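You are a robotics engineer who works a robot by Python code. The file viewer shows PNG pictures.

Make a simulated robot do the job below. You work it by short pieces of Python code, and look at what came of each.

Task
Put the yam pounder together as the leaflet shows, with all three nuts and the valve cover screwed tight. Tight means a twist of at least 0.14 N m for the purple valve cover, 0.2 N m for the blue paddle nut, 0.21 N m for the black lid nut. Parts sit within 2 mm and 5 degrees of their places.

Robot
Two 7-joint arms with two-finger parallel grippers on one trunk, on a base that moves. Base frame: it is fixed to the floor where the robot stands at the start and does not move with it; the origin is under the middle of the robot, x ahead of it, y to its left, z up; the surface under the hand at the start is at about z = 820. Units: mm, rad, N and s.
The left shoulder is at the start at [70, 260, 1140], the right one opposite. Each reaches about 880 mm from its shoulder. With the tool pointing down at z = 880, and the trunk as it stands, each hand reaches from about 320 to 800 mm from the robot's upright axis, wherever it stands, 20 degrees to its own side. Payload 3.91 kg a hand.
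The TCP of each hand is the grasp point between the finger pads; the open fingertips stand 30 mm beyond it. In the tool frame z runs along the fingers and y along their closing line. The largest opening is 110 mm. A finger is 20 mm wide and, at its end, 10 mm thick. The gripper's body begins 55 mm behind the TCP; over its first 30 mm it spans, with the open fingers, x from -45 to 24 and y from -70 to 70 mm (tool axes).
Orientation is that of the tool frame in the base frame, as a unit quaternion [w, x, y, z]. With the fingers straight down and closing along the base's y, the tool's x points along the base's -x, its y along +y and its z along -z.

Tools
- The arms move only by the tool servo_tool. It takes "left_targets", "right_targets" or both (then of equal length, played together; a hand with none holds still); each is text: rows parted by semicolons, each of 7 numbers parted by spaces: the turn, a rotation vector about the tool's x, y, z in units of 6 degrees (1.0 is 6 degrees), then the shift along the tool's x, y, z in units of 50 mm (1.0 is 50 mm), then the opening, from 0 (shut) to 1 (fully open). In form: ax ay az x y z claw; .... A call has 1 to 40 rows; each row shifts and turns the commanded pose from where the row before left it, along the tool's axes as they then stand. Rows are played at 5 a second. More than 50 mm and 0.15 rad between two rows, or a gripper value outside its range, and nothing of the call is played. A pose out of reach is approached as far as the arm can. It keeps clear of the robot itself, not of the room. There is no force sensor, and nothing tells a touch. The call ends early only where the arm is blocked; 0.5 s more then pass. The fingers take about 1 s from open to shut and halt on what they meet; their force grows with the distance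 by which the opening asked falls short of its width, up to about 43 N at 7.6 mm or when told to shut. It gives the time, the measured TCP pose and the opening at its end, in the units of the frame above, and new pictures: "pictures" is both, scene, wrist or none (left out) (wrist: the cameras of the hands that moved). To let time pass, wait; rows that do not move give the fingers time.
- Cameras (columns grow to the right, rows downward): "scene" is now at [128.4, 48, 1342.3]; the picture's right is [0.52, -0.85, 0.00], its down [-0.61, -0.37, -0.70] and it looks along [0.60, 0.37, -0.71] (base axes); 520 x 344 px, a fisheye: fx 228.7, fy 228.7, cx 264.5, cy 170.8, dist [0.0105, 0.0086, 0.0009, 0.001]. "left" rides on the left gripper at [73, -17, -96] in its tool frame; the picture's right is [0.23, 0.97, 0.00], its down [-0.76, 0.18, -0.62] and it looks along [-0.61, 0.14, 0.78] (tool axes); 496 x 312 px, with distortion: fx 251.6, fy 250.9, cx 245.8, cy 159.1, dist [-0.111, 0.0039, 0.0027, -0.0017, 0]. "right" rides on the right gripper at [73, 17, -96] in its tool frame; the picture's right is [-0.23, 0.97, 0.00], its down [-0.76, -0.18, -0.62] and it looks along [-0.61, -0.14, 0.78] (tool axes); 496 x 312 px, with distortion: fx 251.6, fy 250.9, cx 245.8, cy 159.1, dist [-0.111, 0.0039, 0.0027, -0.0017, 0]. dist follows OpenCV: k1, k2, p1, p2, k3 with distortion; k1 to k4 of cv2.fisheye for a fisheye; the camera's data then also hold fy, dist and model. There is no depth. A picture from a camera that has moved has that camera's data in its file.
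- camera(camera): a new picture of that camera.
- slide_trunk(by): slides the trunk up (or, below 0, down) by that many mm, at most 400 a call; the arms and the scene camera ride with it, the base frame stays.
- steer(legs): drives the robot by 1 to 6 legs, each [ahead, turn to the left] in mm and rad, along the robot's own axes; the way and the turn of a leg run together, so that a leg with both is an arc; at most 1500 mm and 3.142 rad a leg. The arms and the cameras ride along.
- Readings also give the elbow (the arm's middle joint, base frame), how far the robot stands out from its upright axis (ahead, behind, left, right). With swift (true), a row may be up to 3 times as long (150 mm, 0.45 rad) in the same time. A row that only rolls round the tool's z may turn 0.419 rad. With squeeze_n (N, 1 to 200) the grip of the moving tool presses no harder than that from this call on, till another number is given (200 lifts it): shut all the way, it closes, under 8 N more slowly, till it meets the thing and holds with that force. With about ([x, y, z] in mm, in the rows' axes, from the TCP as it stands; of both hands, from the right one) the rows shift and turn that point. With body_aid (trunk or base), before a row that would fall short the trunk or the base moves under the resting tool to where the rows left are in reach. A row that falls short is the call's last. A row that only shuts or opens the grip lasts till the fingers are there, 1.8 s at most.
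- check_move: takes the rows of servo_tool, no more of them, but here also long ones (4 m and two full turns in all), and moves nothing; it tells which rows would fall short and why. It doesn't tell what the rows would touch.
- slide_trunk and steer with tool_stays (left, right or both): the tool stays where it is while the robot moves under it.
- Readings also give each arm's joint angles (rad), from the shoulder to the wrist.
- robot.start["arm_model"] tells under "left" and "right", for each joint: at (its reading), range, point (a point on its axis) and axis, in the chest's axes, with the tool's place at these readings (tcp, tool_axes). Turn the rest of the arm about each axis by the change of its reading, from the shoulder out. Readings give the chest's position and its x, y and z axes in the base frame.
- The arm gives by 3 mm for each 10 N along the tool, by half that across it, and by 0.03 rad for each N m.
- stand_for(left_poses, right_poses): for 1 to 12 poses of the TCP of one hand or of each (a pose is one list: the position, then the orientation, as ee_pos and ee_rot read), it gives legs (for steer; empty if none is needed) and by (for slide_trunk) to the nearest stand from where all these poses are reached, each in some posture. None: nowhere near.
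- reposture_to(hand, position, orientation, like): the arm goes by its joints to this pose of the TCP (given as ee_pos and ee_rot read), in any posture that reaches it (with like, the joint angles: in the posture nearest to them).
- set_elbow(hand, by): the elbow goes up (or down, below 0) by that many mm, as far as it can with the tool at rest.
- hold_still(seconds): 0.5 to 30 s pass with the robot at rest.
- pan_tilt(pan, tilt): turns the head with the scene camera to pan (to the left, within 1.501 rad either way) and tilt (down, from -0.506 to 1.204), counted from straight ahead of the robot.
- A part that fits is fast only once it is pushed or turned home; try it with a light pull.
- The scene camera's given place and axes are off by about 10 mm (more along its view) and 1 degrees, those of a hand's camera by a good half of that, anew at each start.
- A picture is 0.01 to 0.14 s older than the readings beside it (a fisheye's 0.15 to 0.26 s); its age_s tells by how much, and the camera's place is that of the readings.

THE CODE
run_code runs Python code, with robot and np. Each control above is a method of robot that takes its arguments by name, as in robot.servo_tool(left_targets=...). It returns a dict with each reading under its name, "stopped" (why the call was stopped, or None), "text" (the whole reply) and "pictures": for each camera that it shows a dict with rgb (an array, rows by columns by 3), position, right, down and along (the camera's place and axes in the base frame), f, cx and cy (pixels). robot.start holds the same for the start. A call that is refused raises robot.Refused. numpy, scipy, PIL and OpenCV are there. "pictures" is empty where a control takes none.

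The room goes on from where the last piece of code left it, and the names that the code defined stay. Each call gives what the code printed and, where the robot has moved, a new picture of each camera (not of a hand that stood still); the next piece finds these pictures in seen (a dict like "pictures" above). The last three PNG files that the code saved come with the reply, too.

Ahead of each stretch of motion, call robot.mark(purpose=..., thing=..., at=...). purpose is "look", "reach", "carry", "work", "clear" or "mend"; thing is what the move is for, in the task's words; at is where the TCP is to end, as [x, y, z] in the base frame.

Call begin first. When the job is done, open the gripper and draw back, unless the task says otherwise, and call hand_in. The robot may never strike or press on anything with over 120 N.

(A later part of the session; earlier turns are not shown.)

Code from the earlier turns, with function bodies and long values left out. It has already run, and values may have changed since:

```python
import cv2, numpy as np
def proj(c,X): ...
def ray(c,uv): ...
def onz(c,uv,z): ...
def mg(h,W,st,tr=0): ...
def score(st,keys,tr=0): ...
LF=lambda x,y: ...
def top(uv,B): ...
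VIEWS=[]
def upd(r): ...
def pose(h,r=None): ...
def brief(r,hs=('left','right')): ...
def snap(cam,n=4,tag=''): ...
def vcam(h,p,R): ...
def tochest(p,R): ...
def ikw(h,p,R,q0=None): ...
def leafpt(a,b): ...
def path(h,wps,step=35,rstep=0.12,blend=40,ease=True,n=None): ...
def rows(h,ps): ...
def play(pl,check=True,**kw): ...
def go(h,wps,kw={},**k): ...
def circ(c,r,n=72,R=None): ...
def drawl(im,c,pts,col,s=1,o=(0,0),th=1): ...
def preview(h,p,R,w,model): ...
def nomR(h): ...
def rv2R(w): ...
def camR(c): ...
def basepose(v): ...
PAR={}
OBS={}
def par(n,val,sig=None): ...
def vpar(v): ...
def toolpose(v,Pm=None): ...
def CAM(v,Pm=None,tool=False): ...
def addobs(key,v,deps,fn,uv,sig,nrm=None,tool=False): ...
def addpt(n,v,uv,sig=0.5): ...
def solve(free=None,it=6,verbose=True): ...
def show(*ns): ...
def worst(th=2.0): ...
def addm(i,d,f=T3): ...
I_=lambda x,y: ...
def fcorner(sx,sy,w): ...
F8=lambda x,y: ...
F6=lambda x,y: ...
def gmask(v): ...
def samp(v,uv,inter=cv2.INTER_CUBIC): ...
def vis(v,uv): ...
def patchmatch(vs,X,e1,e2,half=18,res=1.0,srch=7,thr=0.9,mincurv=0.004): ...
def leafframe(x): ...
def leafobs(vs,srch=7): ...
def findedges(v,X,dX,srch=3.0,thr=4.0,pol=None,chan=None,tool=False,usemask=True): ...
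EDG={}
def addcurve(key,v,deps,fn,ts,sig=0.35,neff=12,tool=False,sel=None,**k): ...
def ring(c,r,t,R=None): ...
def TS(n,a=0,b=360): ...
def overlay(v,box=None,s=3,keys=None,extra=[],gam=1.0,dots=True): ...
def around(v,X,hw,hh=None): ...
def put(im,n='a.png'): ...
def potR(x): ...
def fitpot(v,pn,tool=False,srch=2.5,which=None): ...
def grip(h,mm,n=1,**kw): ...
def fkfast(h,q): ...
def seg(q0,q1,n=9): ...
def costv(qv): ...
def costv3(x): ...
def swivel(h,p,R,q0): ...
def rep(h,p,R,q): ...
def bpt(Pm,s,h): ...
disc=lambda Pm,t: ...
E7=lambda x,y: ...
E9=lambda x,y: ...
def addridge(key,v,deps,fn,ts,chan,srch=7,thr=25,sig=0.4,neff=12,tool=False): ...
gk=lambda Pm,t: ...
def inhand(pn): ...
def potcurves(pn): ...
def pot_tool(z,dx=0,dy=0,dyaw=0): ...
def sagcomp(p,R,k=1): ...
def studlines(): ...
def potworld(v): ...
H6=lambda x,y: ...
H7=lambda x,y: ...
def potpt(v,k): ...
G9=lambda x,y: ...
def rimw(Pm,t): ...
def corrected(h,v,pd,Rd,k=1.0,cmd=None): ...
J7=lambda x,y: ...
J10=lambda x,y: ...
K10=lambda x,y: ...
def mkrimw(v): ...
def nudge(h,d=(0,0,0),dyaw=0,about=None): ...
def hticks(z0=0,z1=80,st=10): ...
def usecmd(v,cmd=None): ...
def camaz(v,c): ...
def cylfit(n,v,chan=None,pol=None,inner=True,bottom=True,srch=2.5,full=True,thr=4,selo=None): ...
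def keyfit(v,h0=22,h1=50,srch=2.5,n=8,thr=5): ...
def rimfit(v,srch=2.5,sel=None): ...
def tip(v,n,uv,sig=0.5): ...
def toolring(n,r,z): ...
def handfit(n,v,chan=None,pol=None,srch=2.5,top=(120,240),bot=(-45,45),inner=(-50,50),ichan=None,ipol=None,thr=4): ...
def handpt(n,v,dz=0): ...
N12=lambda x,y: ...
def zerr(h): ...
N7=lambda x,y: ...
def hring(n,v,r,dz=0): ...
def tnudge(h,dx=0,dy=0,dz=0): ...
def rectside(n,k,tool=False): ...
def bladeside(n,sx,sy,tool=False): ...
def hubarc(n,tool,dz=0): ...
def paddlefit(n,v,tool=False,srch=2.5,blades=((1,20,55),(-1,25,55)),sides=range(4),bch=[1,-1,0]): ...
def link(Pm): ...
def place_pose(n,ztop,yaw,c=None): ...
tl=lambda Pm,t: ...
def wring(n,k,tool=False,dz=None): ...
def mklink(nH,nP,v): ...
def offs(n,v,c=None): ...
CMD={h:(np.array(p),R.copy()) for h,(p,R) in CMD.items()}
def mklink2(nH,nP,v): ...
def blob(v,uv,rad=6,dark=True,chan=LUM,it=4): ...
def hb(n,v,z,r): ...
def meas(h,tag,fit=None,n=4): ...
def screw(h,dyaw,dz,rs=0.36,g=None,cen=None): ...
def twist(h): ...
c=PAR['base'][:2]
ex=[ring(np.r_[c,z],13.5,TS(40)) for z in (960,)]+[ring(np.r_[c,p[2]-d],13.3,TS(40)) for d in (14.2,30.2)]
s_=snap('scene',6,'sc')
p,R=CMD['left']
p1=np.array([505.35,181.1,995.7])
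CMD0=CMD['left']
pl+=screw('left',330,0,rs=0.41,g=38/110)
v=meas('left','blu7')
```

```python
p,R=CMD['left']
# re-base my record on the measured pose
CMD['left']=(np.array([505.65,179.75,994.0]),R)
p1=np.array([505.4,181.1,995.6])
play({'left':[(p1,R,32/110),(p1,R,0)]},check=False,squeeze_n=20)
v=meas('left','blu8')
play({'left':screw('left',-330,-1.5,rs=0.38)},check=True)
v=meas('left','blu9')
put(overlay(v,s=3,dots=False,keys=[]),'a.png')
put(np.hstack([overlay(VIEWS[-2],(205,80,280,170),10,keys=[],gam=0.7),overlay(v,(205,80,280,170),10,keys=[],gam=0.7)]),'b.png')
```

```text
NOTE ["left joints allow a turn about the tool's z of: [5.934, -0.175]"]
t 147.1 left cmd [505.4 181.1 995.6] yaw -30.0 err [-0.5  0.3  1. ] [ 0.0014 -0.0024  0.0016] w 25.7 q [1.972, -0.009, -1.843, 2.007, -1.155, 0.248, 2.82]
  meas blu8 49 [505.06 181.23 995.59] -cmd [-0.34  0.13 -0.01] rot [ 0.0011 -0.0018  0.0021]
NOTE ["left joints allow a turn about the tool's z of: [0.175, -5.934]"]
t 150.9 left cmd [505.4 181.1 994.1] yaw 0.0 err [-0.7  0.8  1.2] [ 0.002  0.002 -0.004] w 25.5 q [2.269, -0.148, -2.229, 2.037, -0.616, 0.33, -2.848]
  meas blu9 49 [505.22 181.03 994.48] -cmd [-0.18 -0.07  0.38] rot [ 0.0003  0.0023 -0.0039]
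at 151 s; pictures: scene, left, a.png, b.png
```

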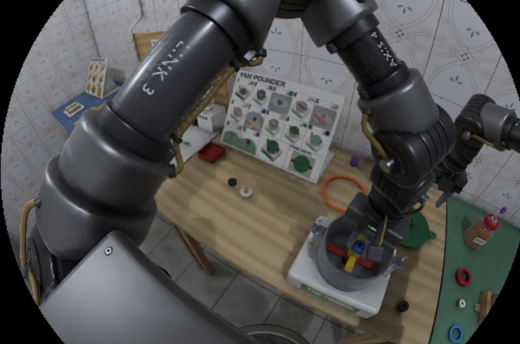

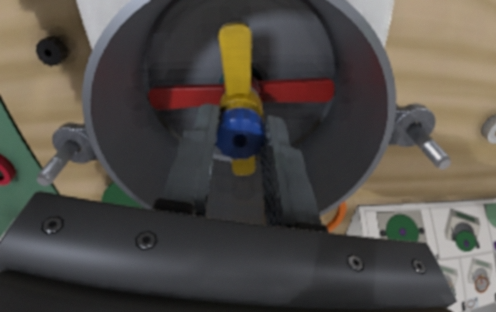

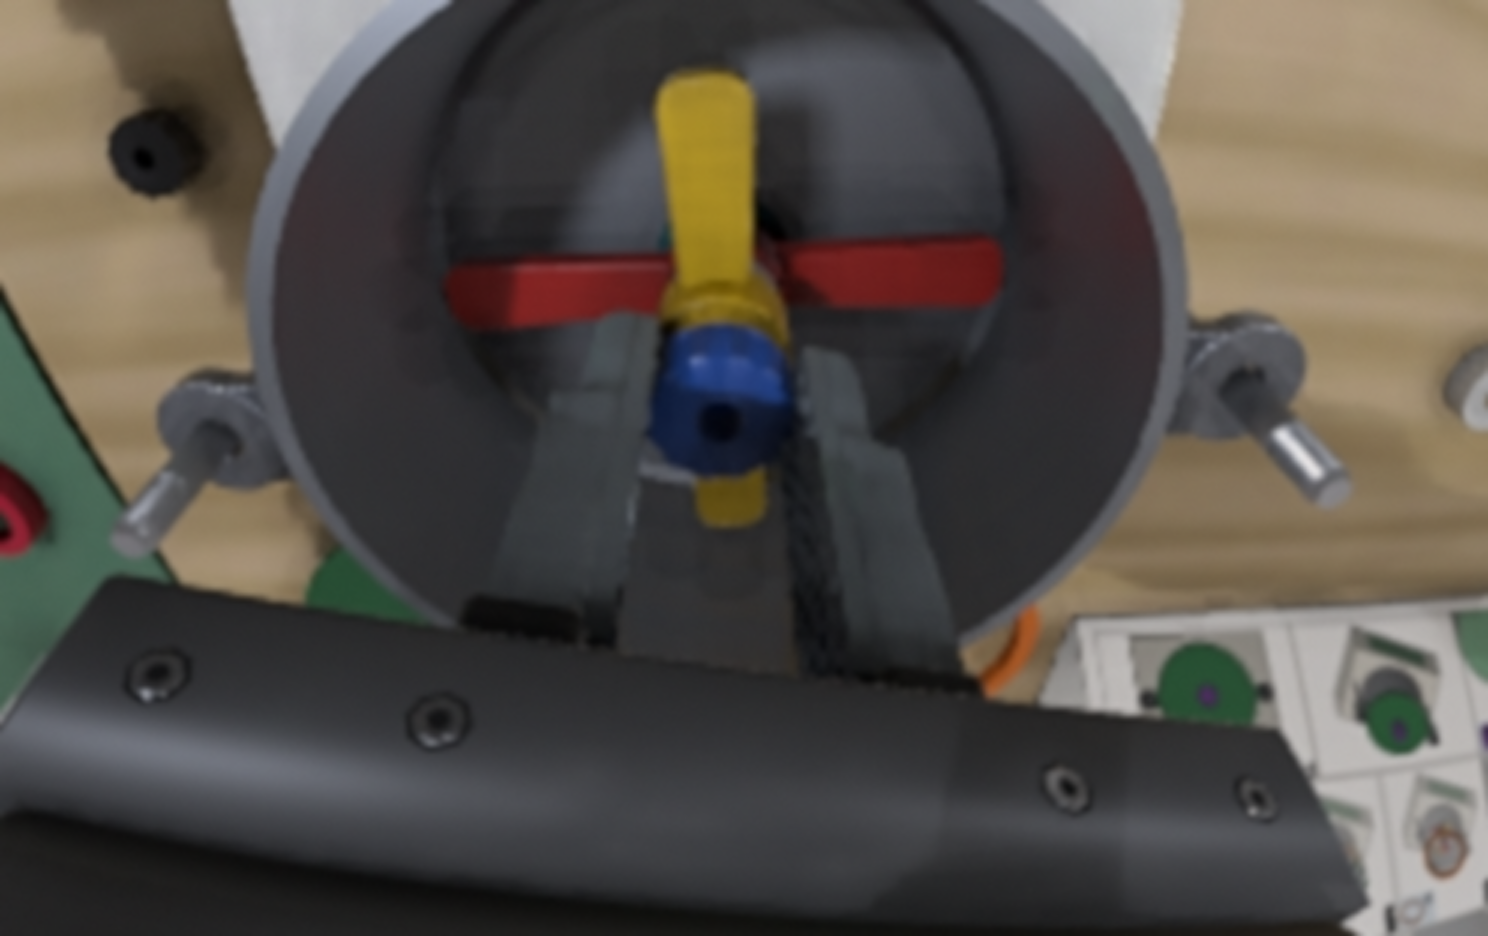

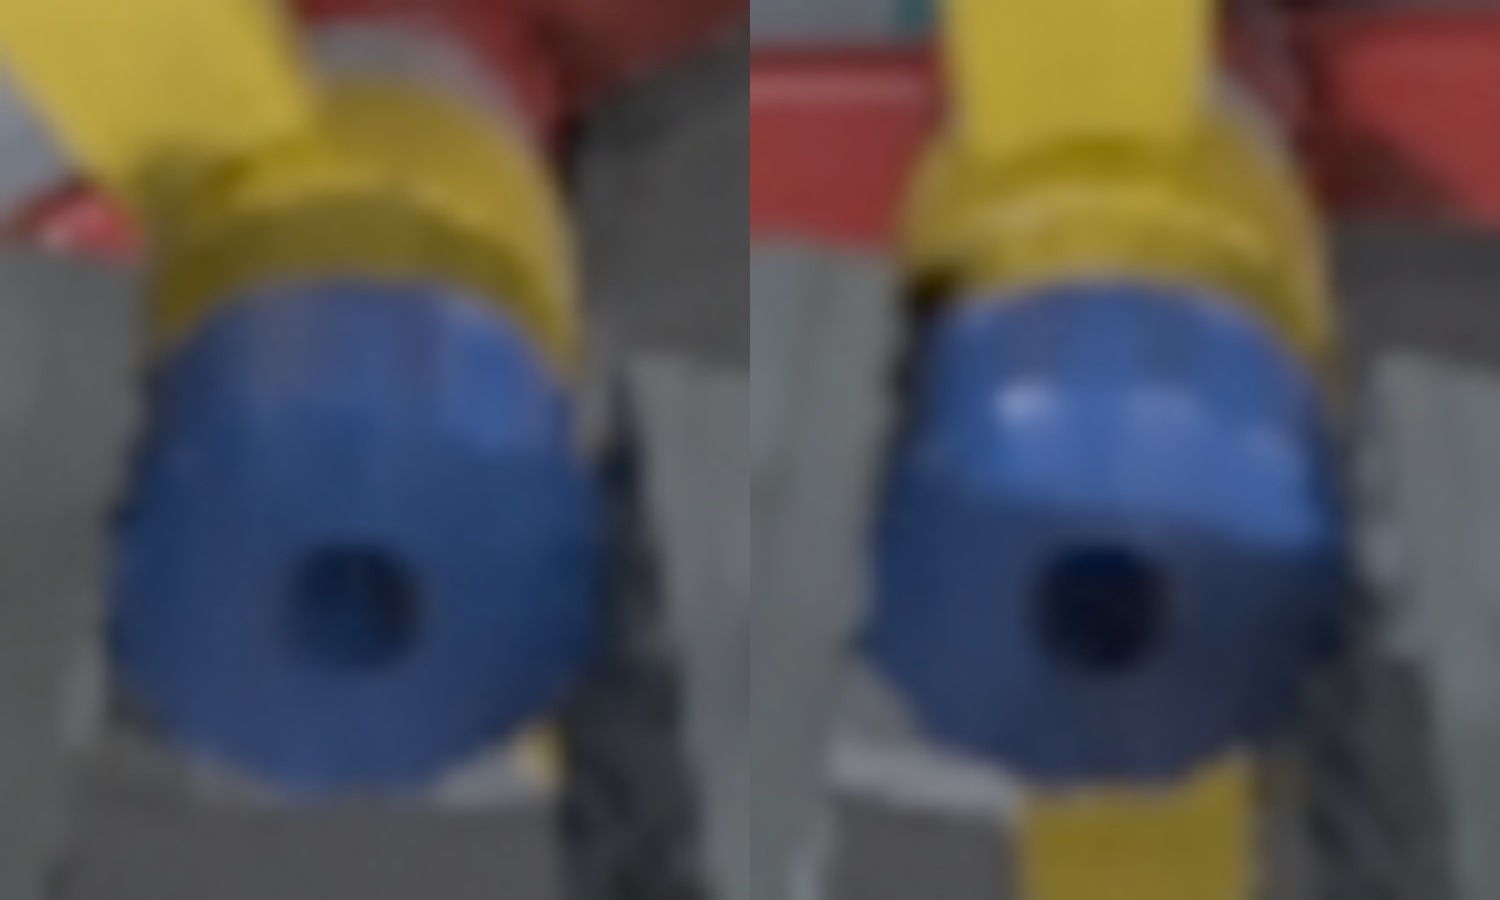

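```python
def windback(h,deg,op,dz=0):
    p,R=CMD[h];pl=[(p,R,op/110)]+screw(h,deg,dz,rs=0.41,g=op/110)
    return play({h:pl},check=True)
def regrip(h,tgt,fit=None,sq=20,op=32,tag='rg'):
    v=meas(h,tag+'o',fit);p,R=toolpose(v);Rc=CMD[h][1]
    CMD[h]=(p.copy(),Rc);p1=np.array(tgt,float)
    play({h:[(p1,Rc,op/110),(p1,Rc,0)]},check=False,squeeze_n=sq)
    return meas(h,tag+'c',fit)
windback('left',330,38,dz=0.5)
v0=regrip('left',[505.3,181.1,995.3],tag='blu10')
play({'left':screw('left',-330,-1.3,rs=0.38)},check=True)
v=meas('left','blu11')
put(np.hstack([overlay(v0,(205,80,280,170),10,keys=[],gam=0.7),overlay(v,(205,80,280,170),10,keys=[],gam=0.7)]),'b.png')
```

```text
NOTE ["left joints allow a turn about the tool's z of: [5.934, -0.175]"]
t 155.0 left cmd [505.4 181.1 994.6] yaw -30.0 err [-0.5  0.6  0.5] [ 0.0014 -0.0024  0.0016] w 37.5 q [1.969, -0.009, -1.843, 2.005, -1.155, 0.246, 2.819]
  meas blu10o 44 [505.16 180.78 994.34] -cmd [-0.24 -0.32 -0.26] rot [ 0.0017 -0.0018  0.0013]
NOTE ["left joints allow a turn about the tool's z of: [5.934, -0.175]"]
t 156.2 left cmd [505.3 181.1 995.3] yaw -30.0 err [-0.9 -0.2  1.1] [ 0.      0.     -0.0003] w 25.5 q [1.97, -0.007, -1.841, 2.005, -1.157, 0.251, 2.817]
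  meas blu10c 49 [504.89 181.31 995.75] -cmd [-0.41  0.21  0.45] rot [ 0.0001 -0.0004  0.    ]
NOTE ["left joints allow a turn about the tool's z of: [0.175, -5.934]"]
t 160.1 left cmd [505.3 181.1 994. ] yaw 0.0 err [-0.2  0.5  1.2] [-0.002  0.    -0.012] w 25.7 q [2.262, -0.147, -2.225, 2.035, -0.623, 0.325, -2.859]
  meas blu11 49 [505.01 181.08 994.6 ] -cmd [-0.29 -0.02  0.6 ] rot [-0.0022  0.0006 -0.0119]
at 160 s; pictures: scene, b.png
```

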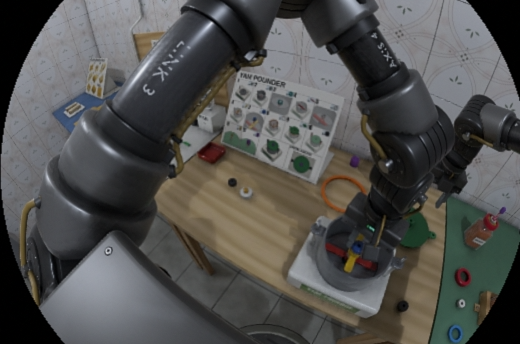

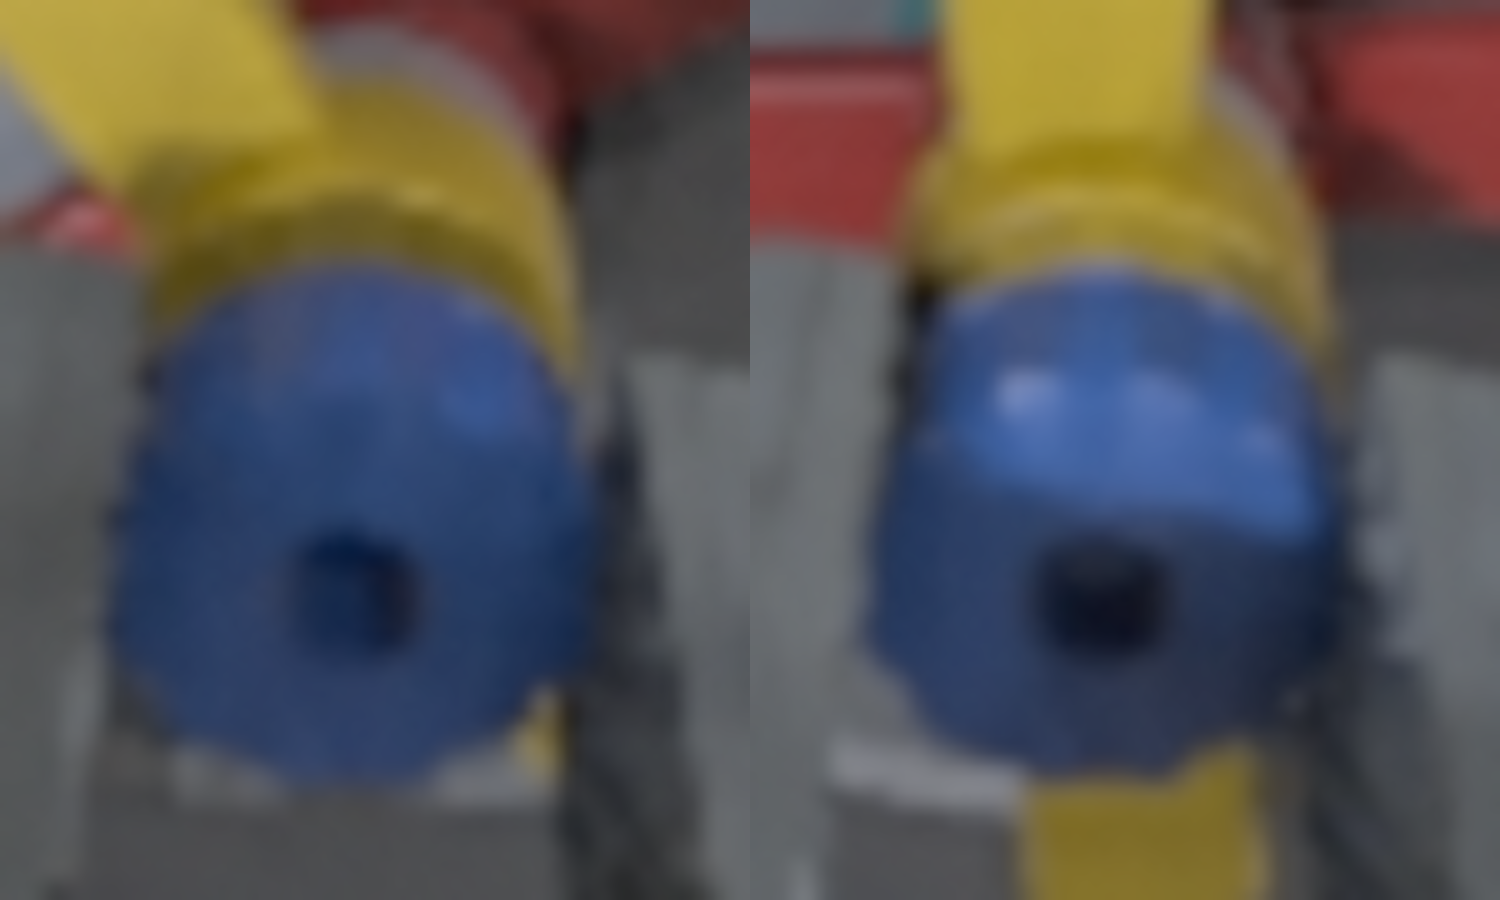

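```python
def cycle(h,c,zg,fit=None,deg=330,pitch=1.25,sq=20,op=38,tag='s'):
    windback(h,deg,op,dz=zg-CMD[h][0][2])
    v0=regrip(h,[c[0],c[1],zg],fit,sq=sq,op=op-6,tag=tag)
    play({h:screw(h,-deg,-pitch*deg/360,rs=0.38)},check=True)
    v=meas(h,tag+'e',fit);s=toolpose(v0)[0][2]-toolpose(v)[0][2];print('SINK %.2f twist %.4f'%(s,twist(h)));return v0,v,s
ims=[]
for i in range(2):
    v0,v,s=cycle('left',(505.35,181.1),994.8,tag='blu2%d'%i)
    ims.append(np.hstack([overlay(v0,(205,80,280,170),5,keys=[],gam=0.7),overlay(v,(205,80,280,170),5,keys=[],gam=0.7)]))
    if s<0.8 or twist('left')>0.012: break
put(np.hstack(ims),'b.png')
```

```text
NOTE ["left joints allow a turn about the tool's z of: [5.934, -0.175]"]
t 164.1 left cmd [505.3 181.1 994.8] yaw -30.0 err [-0.8  1.6  1.6] [-0.0005 -0.0019 -0.0003] w 37.7 q [1.963, -0.002, -1.829, 2.009, -1.171, 0.248, 2.815]
  meas blu20o 44 [505.05 182.1  995.65] -cmd [-0.25  1.    0.85] rot [-0.0004 -0.0009 -0.001 ]
NOTE ["left joints allow a turn about the tool's z of: [5.934, -0.175]"]
t 165.5 left cmd [505.4 181.1 994.8] yaw -30.0 err [ 1.2  0.4 -0.2] [ 0.0014 -0.0025 -0.0047] w 25.7 q [1.962, -0.007, -1.829, 2.004, -1.173, 0.246, 2.81]
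  meas blu20c 49 [505.59 180.84 994.46] -cmd [ 0.24 -0.26 -0.34] rot [ 0.0014 -0.0012 -0.005 ]
NOTE ["left joints allow a turn about the tool's z of: [0.175, -5.934]"]
t 169.2 left cmd [505.4 181.1 993.7] yaw 0.0 err [-0.1  1.3 -1.1] [ 0.    -0.004 -0.01 ] w 25.5 q [2.265, -0.152, -2.229, 2.033, -0.62, 0.326, -2.855]
  meas blu20e 48 [505.78 181.03 993.27] -cmd [ 0.43 -0.07 -0.39] rot [ 0.001  -0.0019 -0.0093]
SINK 1.19 twist -0.0100
NOTE ["left joints allow a turn about the tool's z of: [5.934, -0.175]"]
t 173.4 left cmd [505.4 181.1 994.8] yaw -30.0 err [1.3 0.9 0.3] [ 0.0014 -0.0025 -0.0047] w 37.8 q [1.969, -0.007, -1.841, 2.002, -1.159, 0.25, 2.81]
  meas blu21o 44 [506.12 180.6  994.12] -cmd [ 0.77 -0.5  -0.68] rot [ 0.0006 -0.0017 -0.0043]
NOTE ["left joints allow a turn about the tool's z of: [5.934, -0.175]"]
t 175.0 left cmd [505.4 181.1 994.8] yaw -30.0 err [-1.1  0.4  0. ] [-0.0005 -0.0019 -0.0047] w 25.4 q [1.97, -0.005, -1.838, 2.007, -1.161, 0.25, 2.813]
  meas blu21c 49 [505.08 181.17 995.17] -cmd [-0.27  0.07  0.37] rot [ 0.0003 -0.0011 -0.0036]
NOTE ["left joints allow a turn about the tool's z of: [0.175, -5.934]"]
t 178.8 left cmd [505.4 181.1 993.7] yaw 0.0 err [-2.2  0.5 -1.3] [ 0.    -0.002 -0.008] w 25.9 q [2.253, -0.141, -2.211, 2.039, -0.644, 0.319, -2.854]
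  meas blu21e 50 [504.53 181.07 993.13] -cmd [-0.82 -0.03 -0.52] rot [-0.0012 -0.0017 -0.0066]
SINK 2.03 twist -0.0080
at 179 s; pictures: scene, b.png
```

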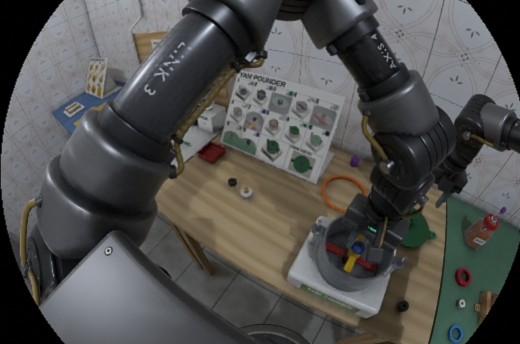

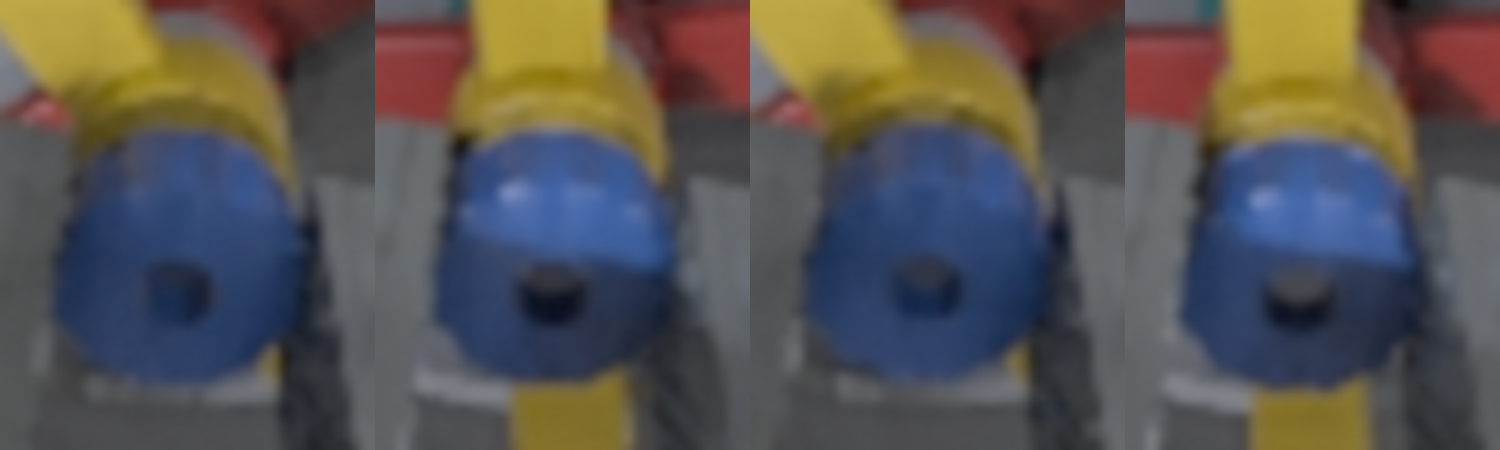

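```python
def holefit(v,c,z0):
    par('nz',[c[0],c[1],z0,4.2],[0.4,0.4,10,0.3])
    for it in range(3):
        k=addcurve('nzh',v,['nz'],wring('nz',3),TS(24),srch=2.5 if it<1 else 1.5,thr=3,usemask=False);solve(free=['nz'],verbose=False)
    o=PAR['nz'].copy();OBS.pop(('nzh',v['id']),None);return o,k
bl=[w for w in VIEWS if w['cam']=='left' and w['tag'].startswith('blu') and w['id']>=73]
ims=[]
for w in bl:
    p,R=toolpose(w);o,k=holefit(w,(505.3,181.1),p[2]-14.5);print(w['id'],w['tag'],np.round(p,2),np.round(o,2),k,w['r']['left_width'],w['r']['left_joint angles'][6])
    EDG.pop(('nzh',w['id']),None)
ws=[w for w in bl if w['tag'] in('blu9','blu11','blu20e','blu21e')]
put(np.hstack([overlay(w,(213,85,268,170),7,keys=[],gam=0.7) for w in ws]),'a.png')
ws=[w for w in bl if w['tag'] in('blu8','blu10c','blu20c','blu21c')]
put(np.hstack([overlay(w,(213,85,268,170),7,keys=[],gam=0.7) for w in ws]),'b.png')
```

```text
73 blu4 [505.28 180.93 997.12] [505.34 181.16 982.94   3.96] 24 25.4 2.862
74 blu5 [505.59 181.29 996.56] [505.35 181.33 981.84   3.94] 24 25.4 -0.22
75 blu6 [505.34 180.94 995.72] [505.32 181.12 981.72   3.94] 24 25.4 -2.836
77 blu7 [505.72 179.7  993.84] [505.35 181.2  981.46   4.05] 24 37.7 2.82
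78 blu8 [505.06 181.23 995.59] [505.42 181.36 981.36   3.91] 24 25.7 2.82
79 blu9 [505.22 181.03 994.48] [505.34 181.04 980.37   3.92] 24 25.5 -2.848
80 blu10o [505.16 180.78 994.34] [505.33 181.16 980.4    4.07] 24 37.5 2.819
81 blu10c [504.89 181.31 995.75] [505.4  181.31 980.25   3.9 ] 24 25.5 2.817
82 blu11 [505.01 181.08 994.6 ] [505.31 181.19 979.09   3.91] 24 25.7 -2.859
83 blu20o [505.05 182.1  995.65] [505.36 181.25 979.18   4.03] 24 37.7 2.815
84 blu20c [505.59 180.84 994.46] [505.41 181.34 979.03   3.93] 24 25.7 2.81
85 blu20e [505.78 181.03 993.27] [505.31 181.19 978.2    3.88] 24 25.5 -2.855
86 blu21o [506.12 180.6  994.12] [505.34 181.2  978.     4.08] 24 37.8 2.81
87 blu21c [505.08 181.17 995.17] [505.35 181.21 977.9    4.06] 24 25.4 2.813
88 blu21e [504.53 181.07 993.13] [505.3  181.11 977.34   4.13] 22 25.9 -2.854
at 179 s; pictures: a.png, b.png
```

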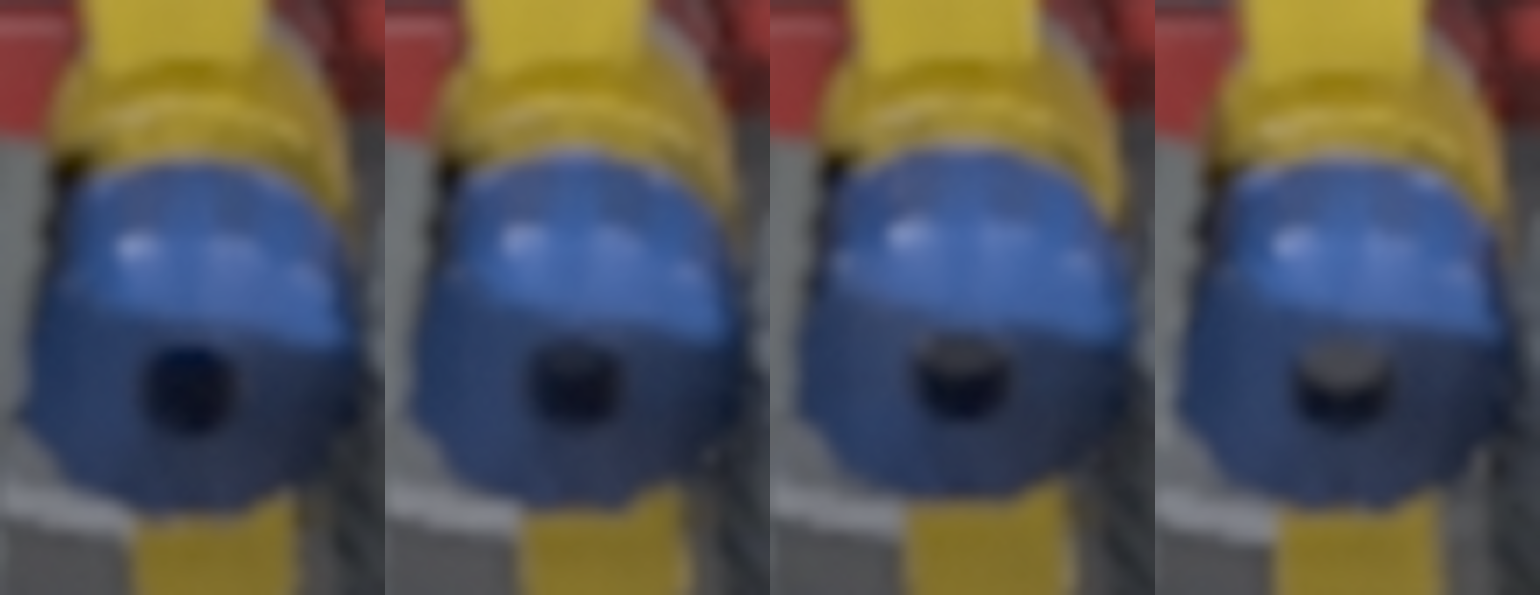

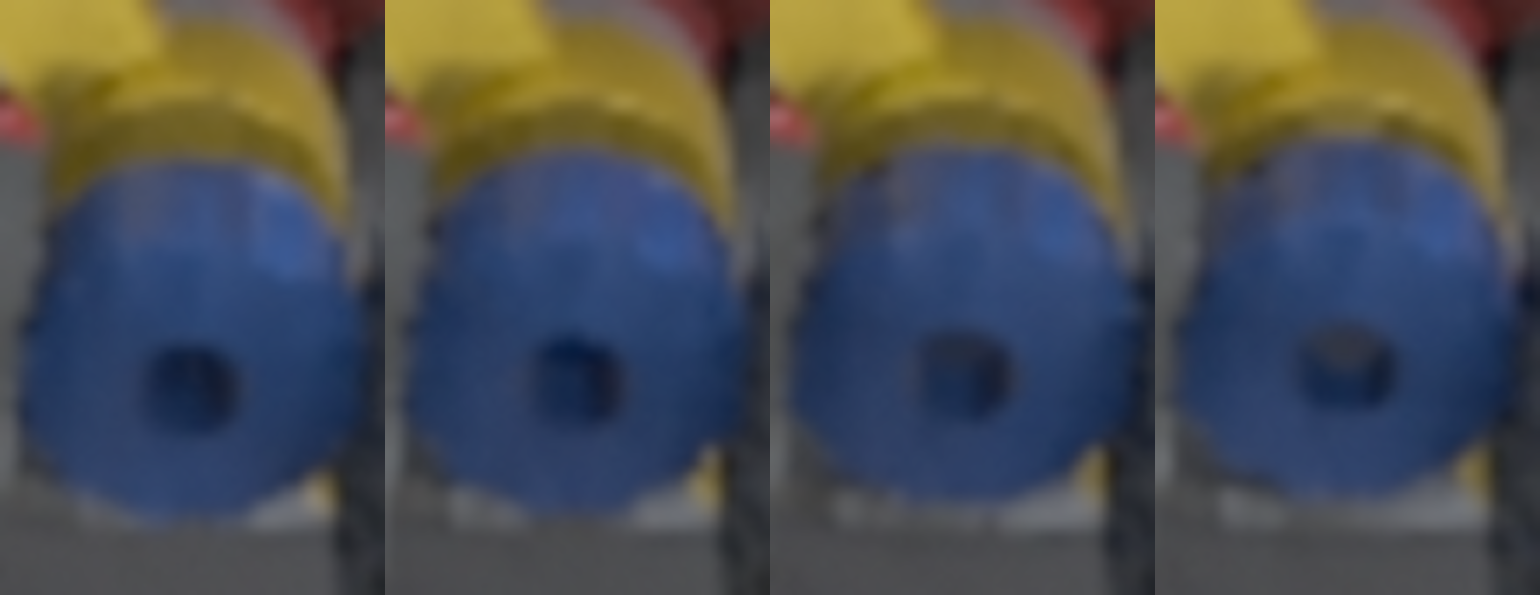

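```python
grip('left',0,n=1,squeeze_n=36)
vA=meas('left','blu_t0')
play({'left':screw('left',-3,0)},check=False);vB=meas('left','blu_t1')
play({'left':screw('left',-3,0)},check=False);vC=meas('left','blu_t2')
put(np.hstack([overlay(w,(213,85,268,170),7,keys=[],gam=0.7) for w in (VIEWS[88],vA,vB,vC)]),'a.png')
```

```text
NOTE ["left joints allow a turn about the tool's z of: [0.175, -5.934]"]
t 179.4 left cmd [505.4 181.1 993.7] yaw 0.0 err [-2.2  0.5 -1.3] [ 0.    -0.002 -0.008] w 25.3 q [2.253, -0.141, -2.211, 2.039, -0.644, 0.319, -2.854]
  meas blu_t0 50 [504.53 181.09 993.11] -cmd [-0.82 -0.01 -0.54] rot [-0.0014 -0.0018 -0.007 ]
NOTE ["left joints allow a turn about the tool's z of: [0.0, -5.934]"]
t 180.0 left cmd [505.4 181.1 993.7] yaw -3.0 err [-1.9  0.6 -1.3] [-0.0001 -0.002   0.0044] w 25.3 q [2.253, -0.141, -2.213, 2.037, -0.642, 0.321, -2.896]
  meas blu_t1 48 [504.85 181.09 993.09] -cmd [-0.5  -0.01 -0.56] rot [ 0.0001 -0.001   0.0056]
NOTE ["left joints allow a turn about the tool's z of: [0.0, -6.109]"]
t 180.4 left cmd [505.4 181.1 993.7] yaw -6.0 err [-0.5  0.6 -1. ] [-0.0021 -0.0019  0.0067] w 25.3 q [2.265, -0.15, -2.231, 2.037, -0.616, 0.325, -2.941]
  meas blu_t2 49 [505.08 181.11 993.09] -cmd [-0.27  0.01 -0.56] rot [-0.0016 -0.0008  0.0081]
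at 180 s; pictures: scene, left, a.png
```

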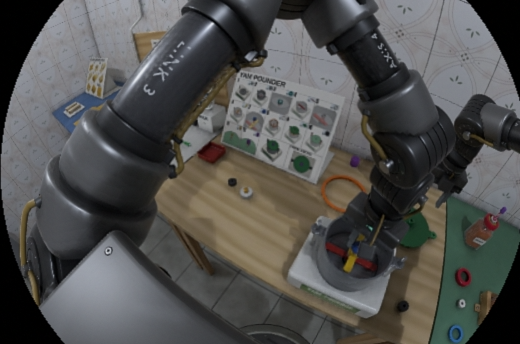

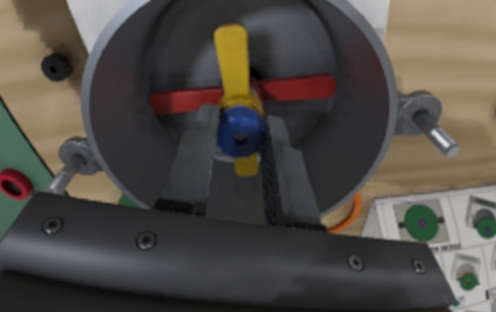

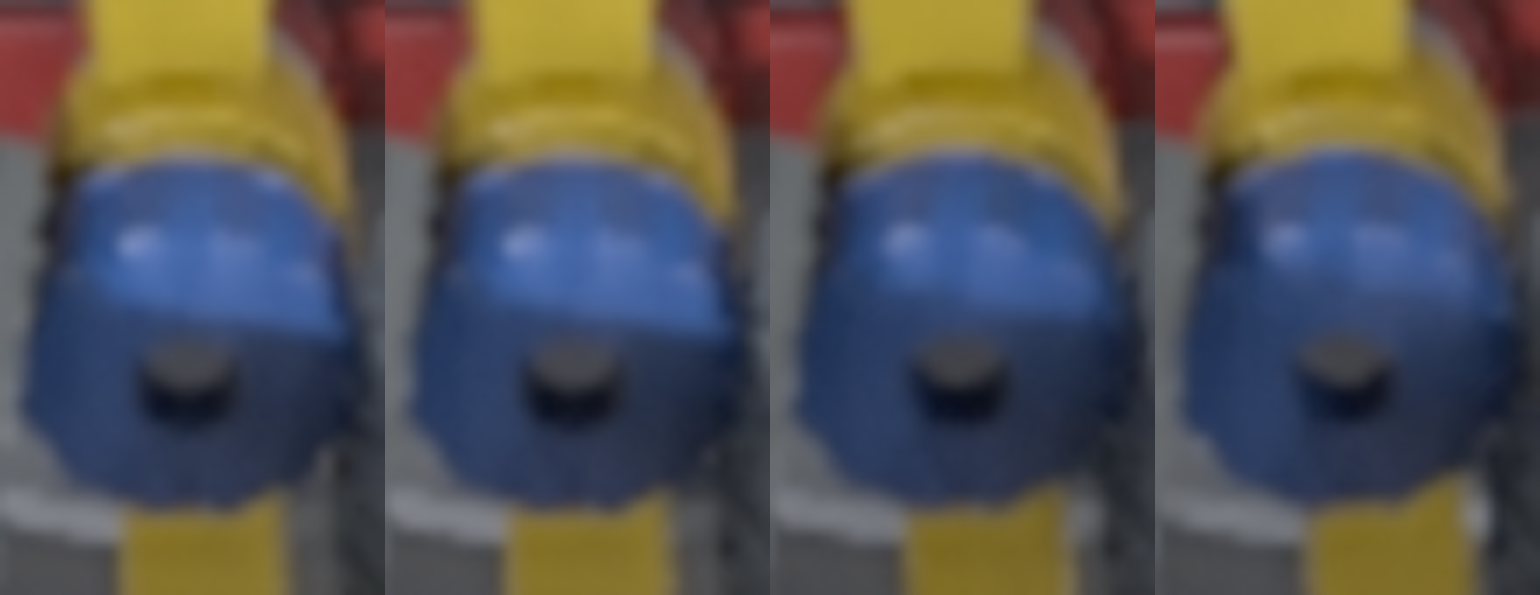

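```python
def orthof(v,z,c,hw,s=14,gam=0.7):
    xs=np.arange(hw,-hw,-1/s);X,Y=np.meshgrid(c[0]+xs,c[1]+xs,indexing='ij')
    uv=proj(CAM(v),np.stack([X,Y,np.full_like(X,z)],-1)).astype(np.float32)
    im=cv2.remap(v['rgbf'],uv[...,0],uv[...,1],cv2.INTER_CUBIC);return np.uint8(255*(np.clip(im,0,255)/255)**gam)
put(np.hstack([orthof(w,977.2,(505.3,181.1),18,14) for w in (vA,vB,vC)]),'a.png')
def outline(v,z,c,ang):
    r=np.arange(9,17,0.05);o=[]
    for a in np.radians(ang):
        X=np.stack([c[0]+r*np.cos(a),c[1]+r*np.sin(a),np.full_like(r,z)],1);pr=samp(v,proj(CAM(v),X)[None])[0];b=pr[:,2]-0.5*(pr[:,0]+pr[:,1]);b=b/pr.sum(1)
        h=(b[:20].mean()+b[-10:].mean())/2;j=np.argmax(b<h);o.append(r[j])
    return np.array(o)
import matplotlib
```

```text
Traceback (most recent call last):
  File "code109", line 12, in <module>
    import matplotlib
ModuleNotFoundError: No module named 'matplotlib'
at 180 s; pictures: a.png
```

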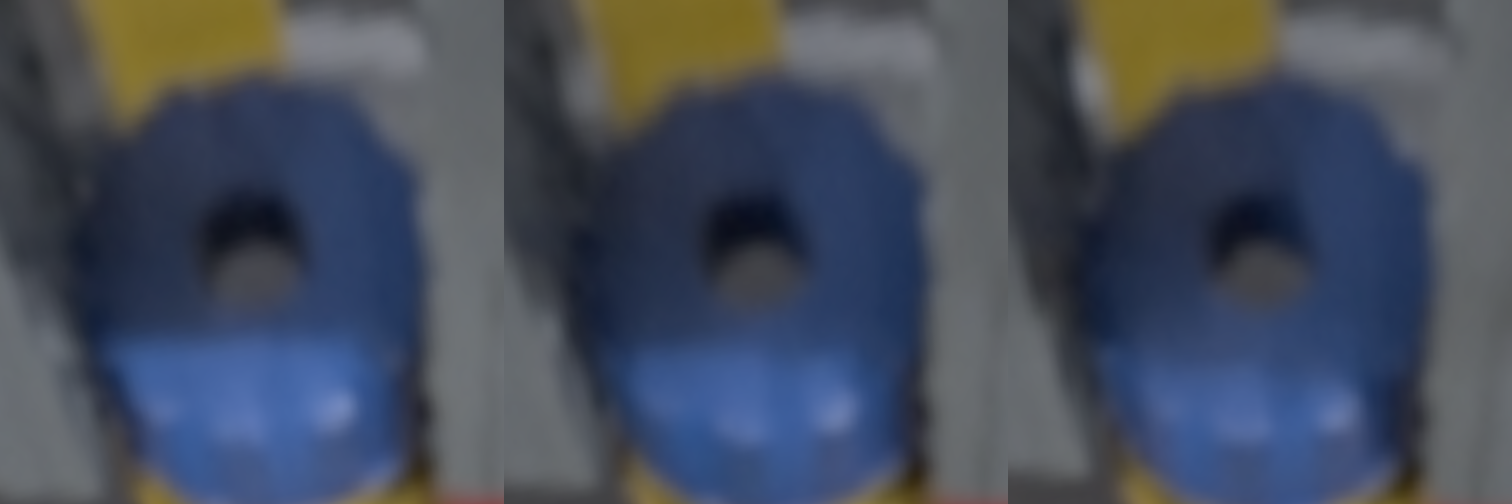

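```python
def relpose(va,vb,depthz=820,mask=None):
    # rotation of the hand between two near views, from the still scene
    ga=cv2.cvtColor(va['rgb'],cv2.COLOR_RGB2GRAY);gb=cv2.cvtColor(vb['rgb'],cv2.COLOR_RGB2GRAY)
    H,W=ga.shape;G=np.stack(np.meshgrid(np.arange(W),np.arange(H)),-1).astype(float)
    m=(vis(va,G)&vis(vb,G)).astype(np.uint8);m[90:220,170:320]=0;m=cv2.erode(m,np.ones((15,15),np.uint8))
    if mask is not None: m&=mask
    p0=cv2.goodFeaturesToTrack(ga,120,0.02,6,mask=m);p1,st,er=cv2.calcOpticalFlowPyrLK(ga,gb,p0,None,winSize=(13,13),maxLevel=2)
    p0=p0[st[:,0]==1,0].astype(float);p1=p1[st[:,0]==1,0].astype(float);ca=CAM(va)
    X=onz(ca,p0,975);r=np.hypot(*(X[:,:2]-PAR['base'][:2]).T);X2=onz(ca,p0,930);X3=onz(ca,p0,depthz);r2=np.hypot(*(X2[:,:2]-PAR['base'][:2]).T)
    X=np.where((r2<70)[:,None],X2,np.where((r<115)[:,None],X,X3));ok=(ray(ca,p0)[:,2]<-0.2);X=X[ok];p1=p1[ok];p0=p0[ok]
    pa,Ra=toolpose(va)
    def res(d):
        c=dict(ca);Q=rv2R(d[3:]);c['position']=pa+d[:3]+Q@(ca['position']-pa);c['R']=Q@ca['R'];return np.r_[(proj(c,X)-p1).ravel(),d[:3]*0.1,d[3:5]*20]
    from scipy.optimize import least_squares
    o=least_squares(res,np.zeros(6),loss='cauchy',f_scale=0.2);print('rel',len(X),np.round(o.x[:3],2),np.round(o.x[3:],4),'med res %.2f'%np.median(abs(o.fun)));return o.x
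relpose(vA,vB);relpose(vB,vC)
grip('left',36);vD=meas('left','blu_rel');relpose(vC,vD)
put(np.hstack([orthof(w,977.2,(505.3,181.1),18,14) for w in (vB,vC,vD)]),'a.png')
```

```text
rel 78 [ 0.31  0.02 -0.06] [ 0.0015  0.0042 -0.0375] med res 0.61
rel 85 [ 0.41  0.04 -0.21] [ 0.0007  0.0003 -0.0476] med res 0.30
NOTE ["left joints allow a turn about the tool's z of: [0.0, -6.109]"]
t 181.4 left cmd [505.4 181.1 993.7] yaw -6.0 err [-1.1  1.   1.5] [-0.0001 -0.002  -0.0074] w 36.1 q [2.269, -0.152, -2.231, 2.035, -0.616, 0.328, -2.955]
  meas blu_rel 45 [505.27 180.93 994.18] -cmd [-0.08 -0.17  0.53] rot [ 0.0004 -0.0006 -0.0066]
rel 100 [ 0.09 -0.27  1.18] [ 0.0014 -0.0004 -0.0175] med res 0.23
at 181 s; pictures: scene, left, a.png
```

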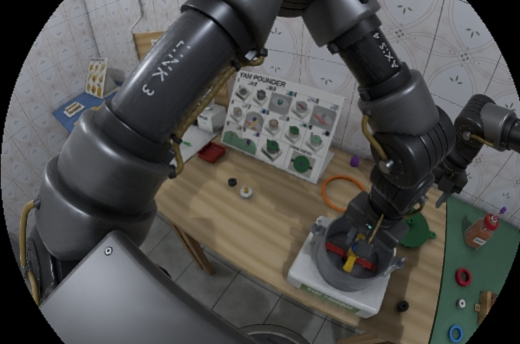

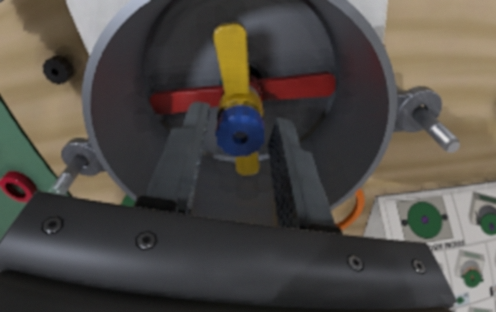

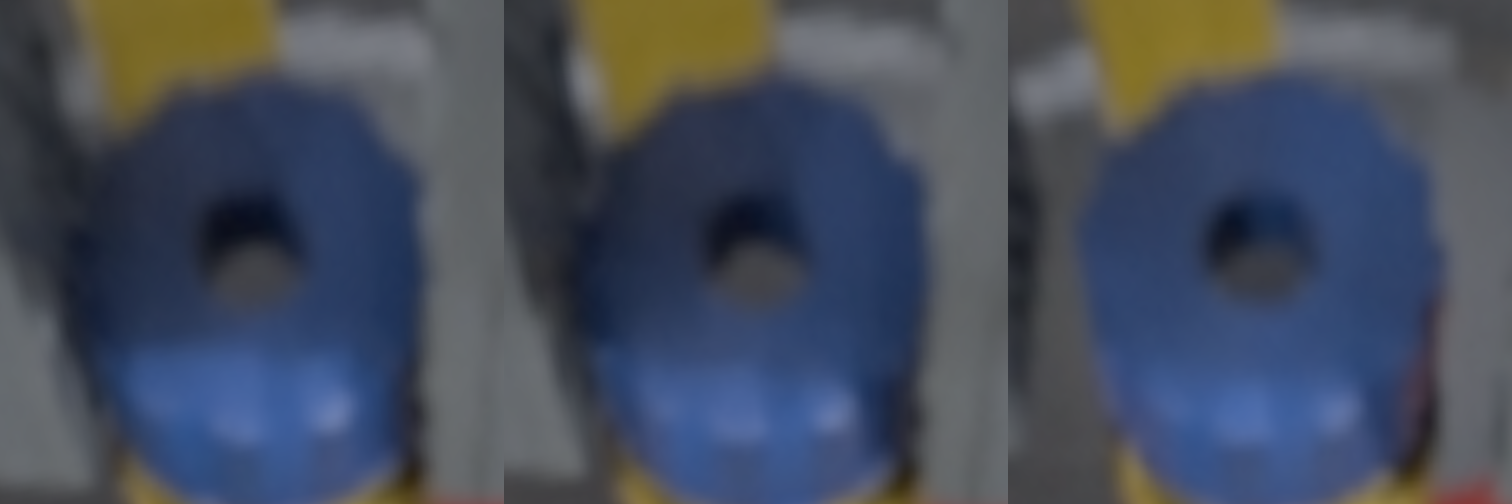

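```python
G0=PAR['gask0'][:3]
cand=[]
for w in VIEWS:
    if w['cam']=='scene': continue
    c=CAM(w);X=ring(G0,73,TS(36));uv=proj(c,X);ok=vis(w,uv[None])[0]
    if ok.sum()>10: cand.append((w['id'],w['tag'],int(ok.sum()),int(np.linalg.norm(c['position']-G0)),int(c['position'][2])))
print(cand)
for i in (6,7):
    put(overlay(VIEWS[i],s=3,keys=[]),'l%d.png'%i)
put(overlay(VIEWS[77],(330,120,450,230),10,keys=[],gam=0.8),'a.png')
```

```text
[(1, 'start', 25, 674, 1259), (4, 'stand1', 15, 748, 1319), (5, 'stand1', 22, 686, 1312), (7, 'leaf2', 31, 487, 1147), (11, 'potlift', 23, 445, 1094), (13, 'base', 26, 557, 1144), (16, 'pothover', 26, 556, 1143), (19, 'pot2', 26, 556, 1143), (22, 'pot3', 26, 555, 1143), (24, 'pot4', 26, 555, 1143), (26, 'pot5', 26, 556, 1143), (28, 'tealpre', 11, 461, 1013), (42, 'redhover', 20, 393, 1110), (43, 'red2', 18, 376, 1085), (44, 'red3', 19, 372, 1079), (45, 'red4', 16, 349, 1043), (46, 'red5', 16, 349, 1042), (47, 'spacerpre', 23, 447, 1006), (56, 'turned', 11, 432, 1157), (61, 'turnedback', 29, 425, 1157), (66, 'lidpre', 28, 364, 1083), (68, 'bluhover', 36, 430, 1107), (69, 'blu2', 36, 421, 1095), (70, 'blu3', 36, 419, 1092), (71, 'blu_on', 36, 419, 1092), (73, 'blu4', 36, 419, 1092), (75, 'blu6', 12, 432, 1090), (77, 'blu7', 31, 416, 1088), (78, 'blu8', 36, 417, 1090), (79, 'blu9', 11, 430, 1089), (80, 'blu10o', 31, 416, 1089), (81, 'blu10c', 36, 417, 1090), (82, 'blu11', 12, 431, 1089), (83, 'blu20o', 31, 416, 1090), (84, 'blu20c', 36, 415, 1089), (85, 'blu20e', 11, 429, 1088), (86, 'blu21o', 31, 415, 1089), (87, 'blu21c', 36, 416, 1090), (88, 'blu21e', 11, 430, 1088), (89, 'blu_t0', 11, 430, 1088), (90, 'blu_t1', 11, 429, 1088), (91, 'blu_t2', 13, 428, 1088), (92, 'blu_rel', 11, 428, 1089)]
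at 181 s; pictures: l6.png, l7.png, a.png
```

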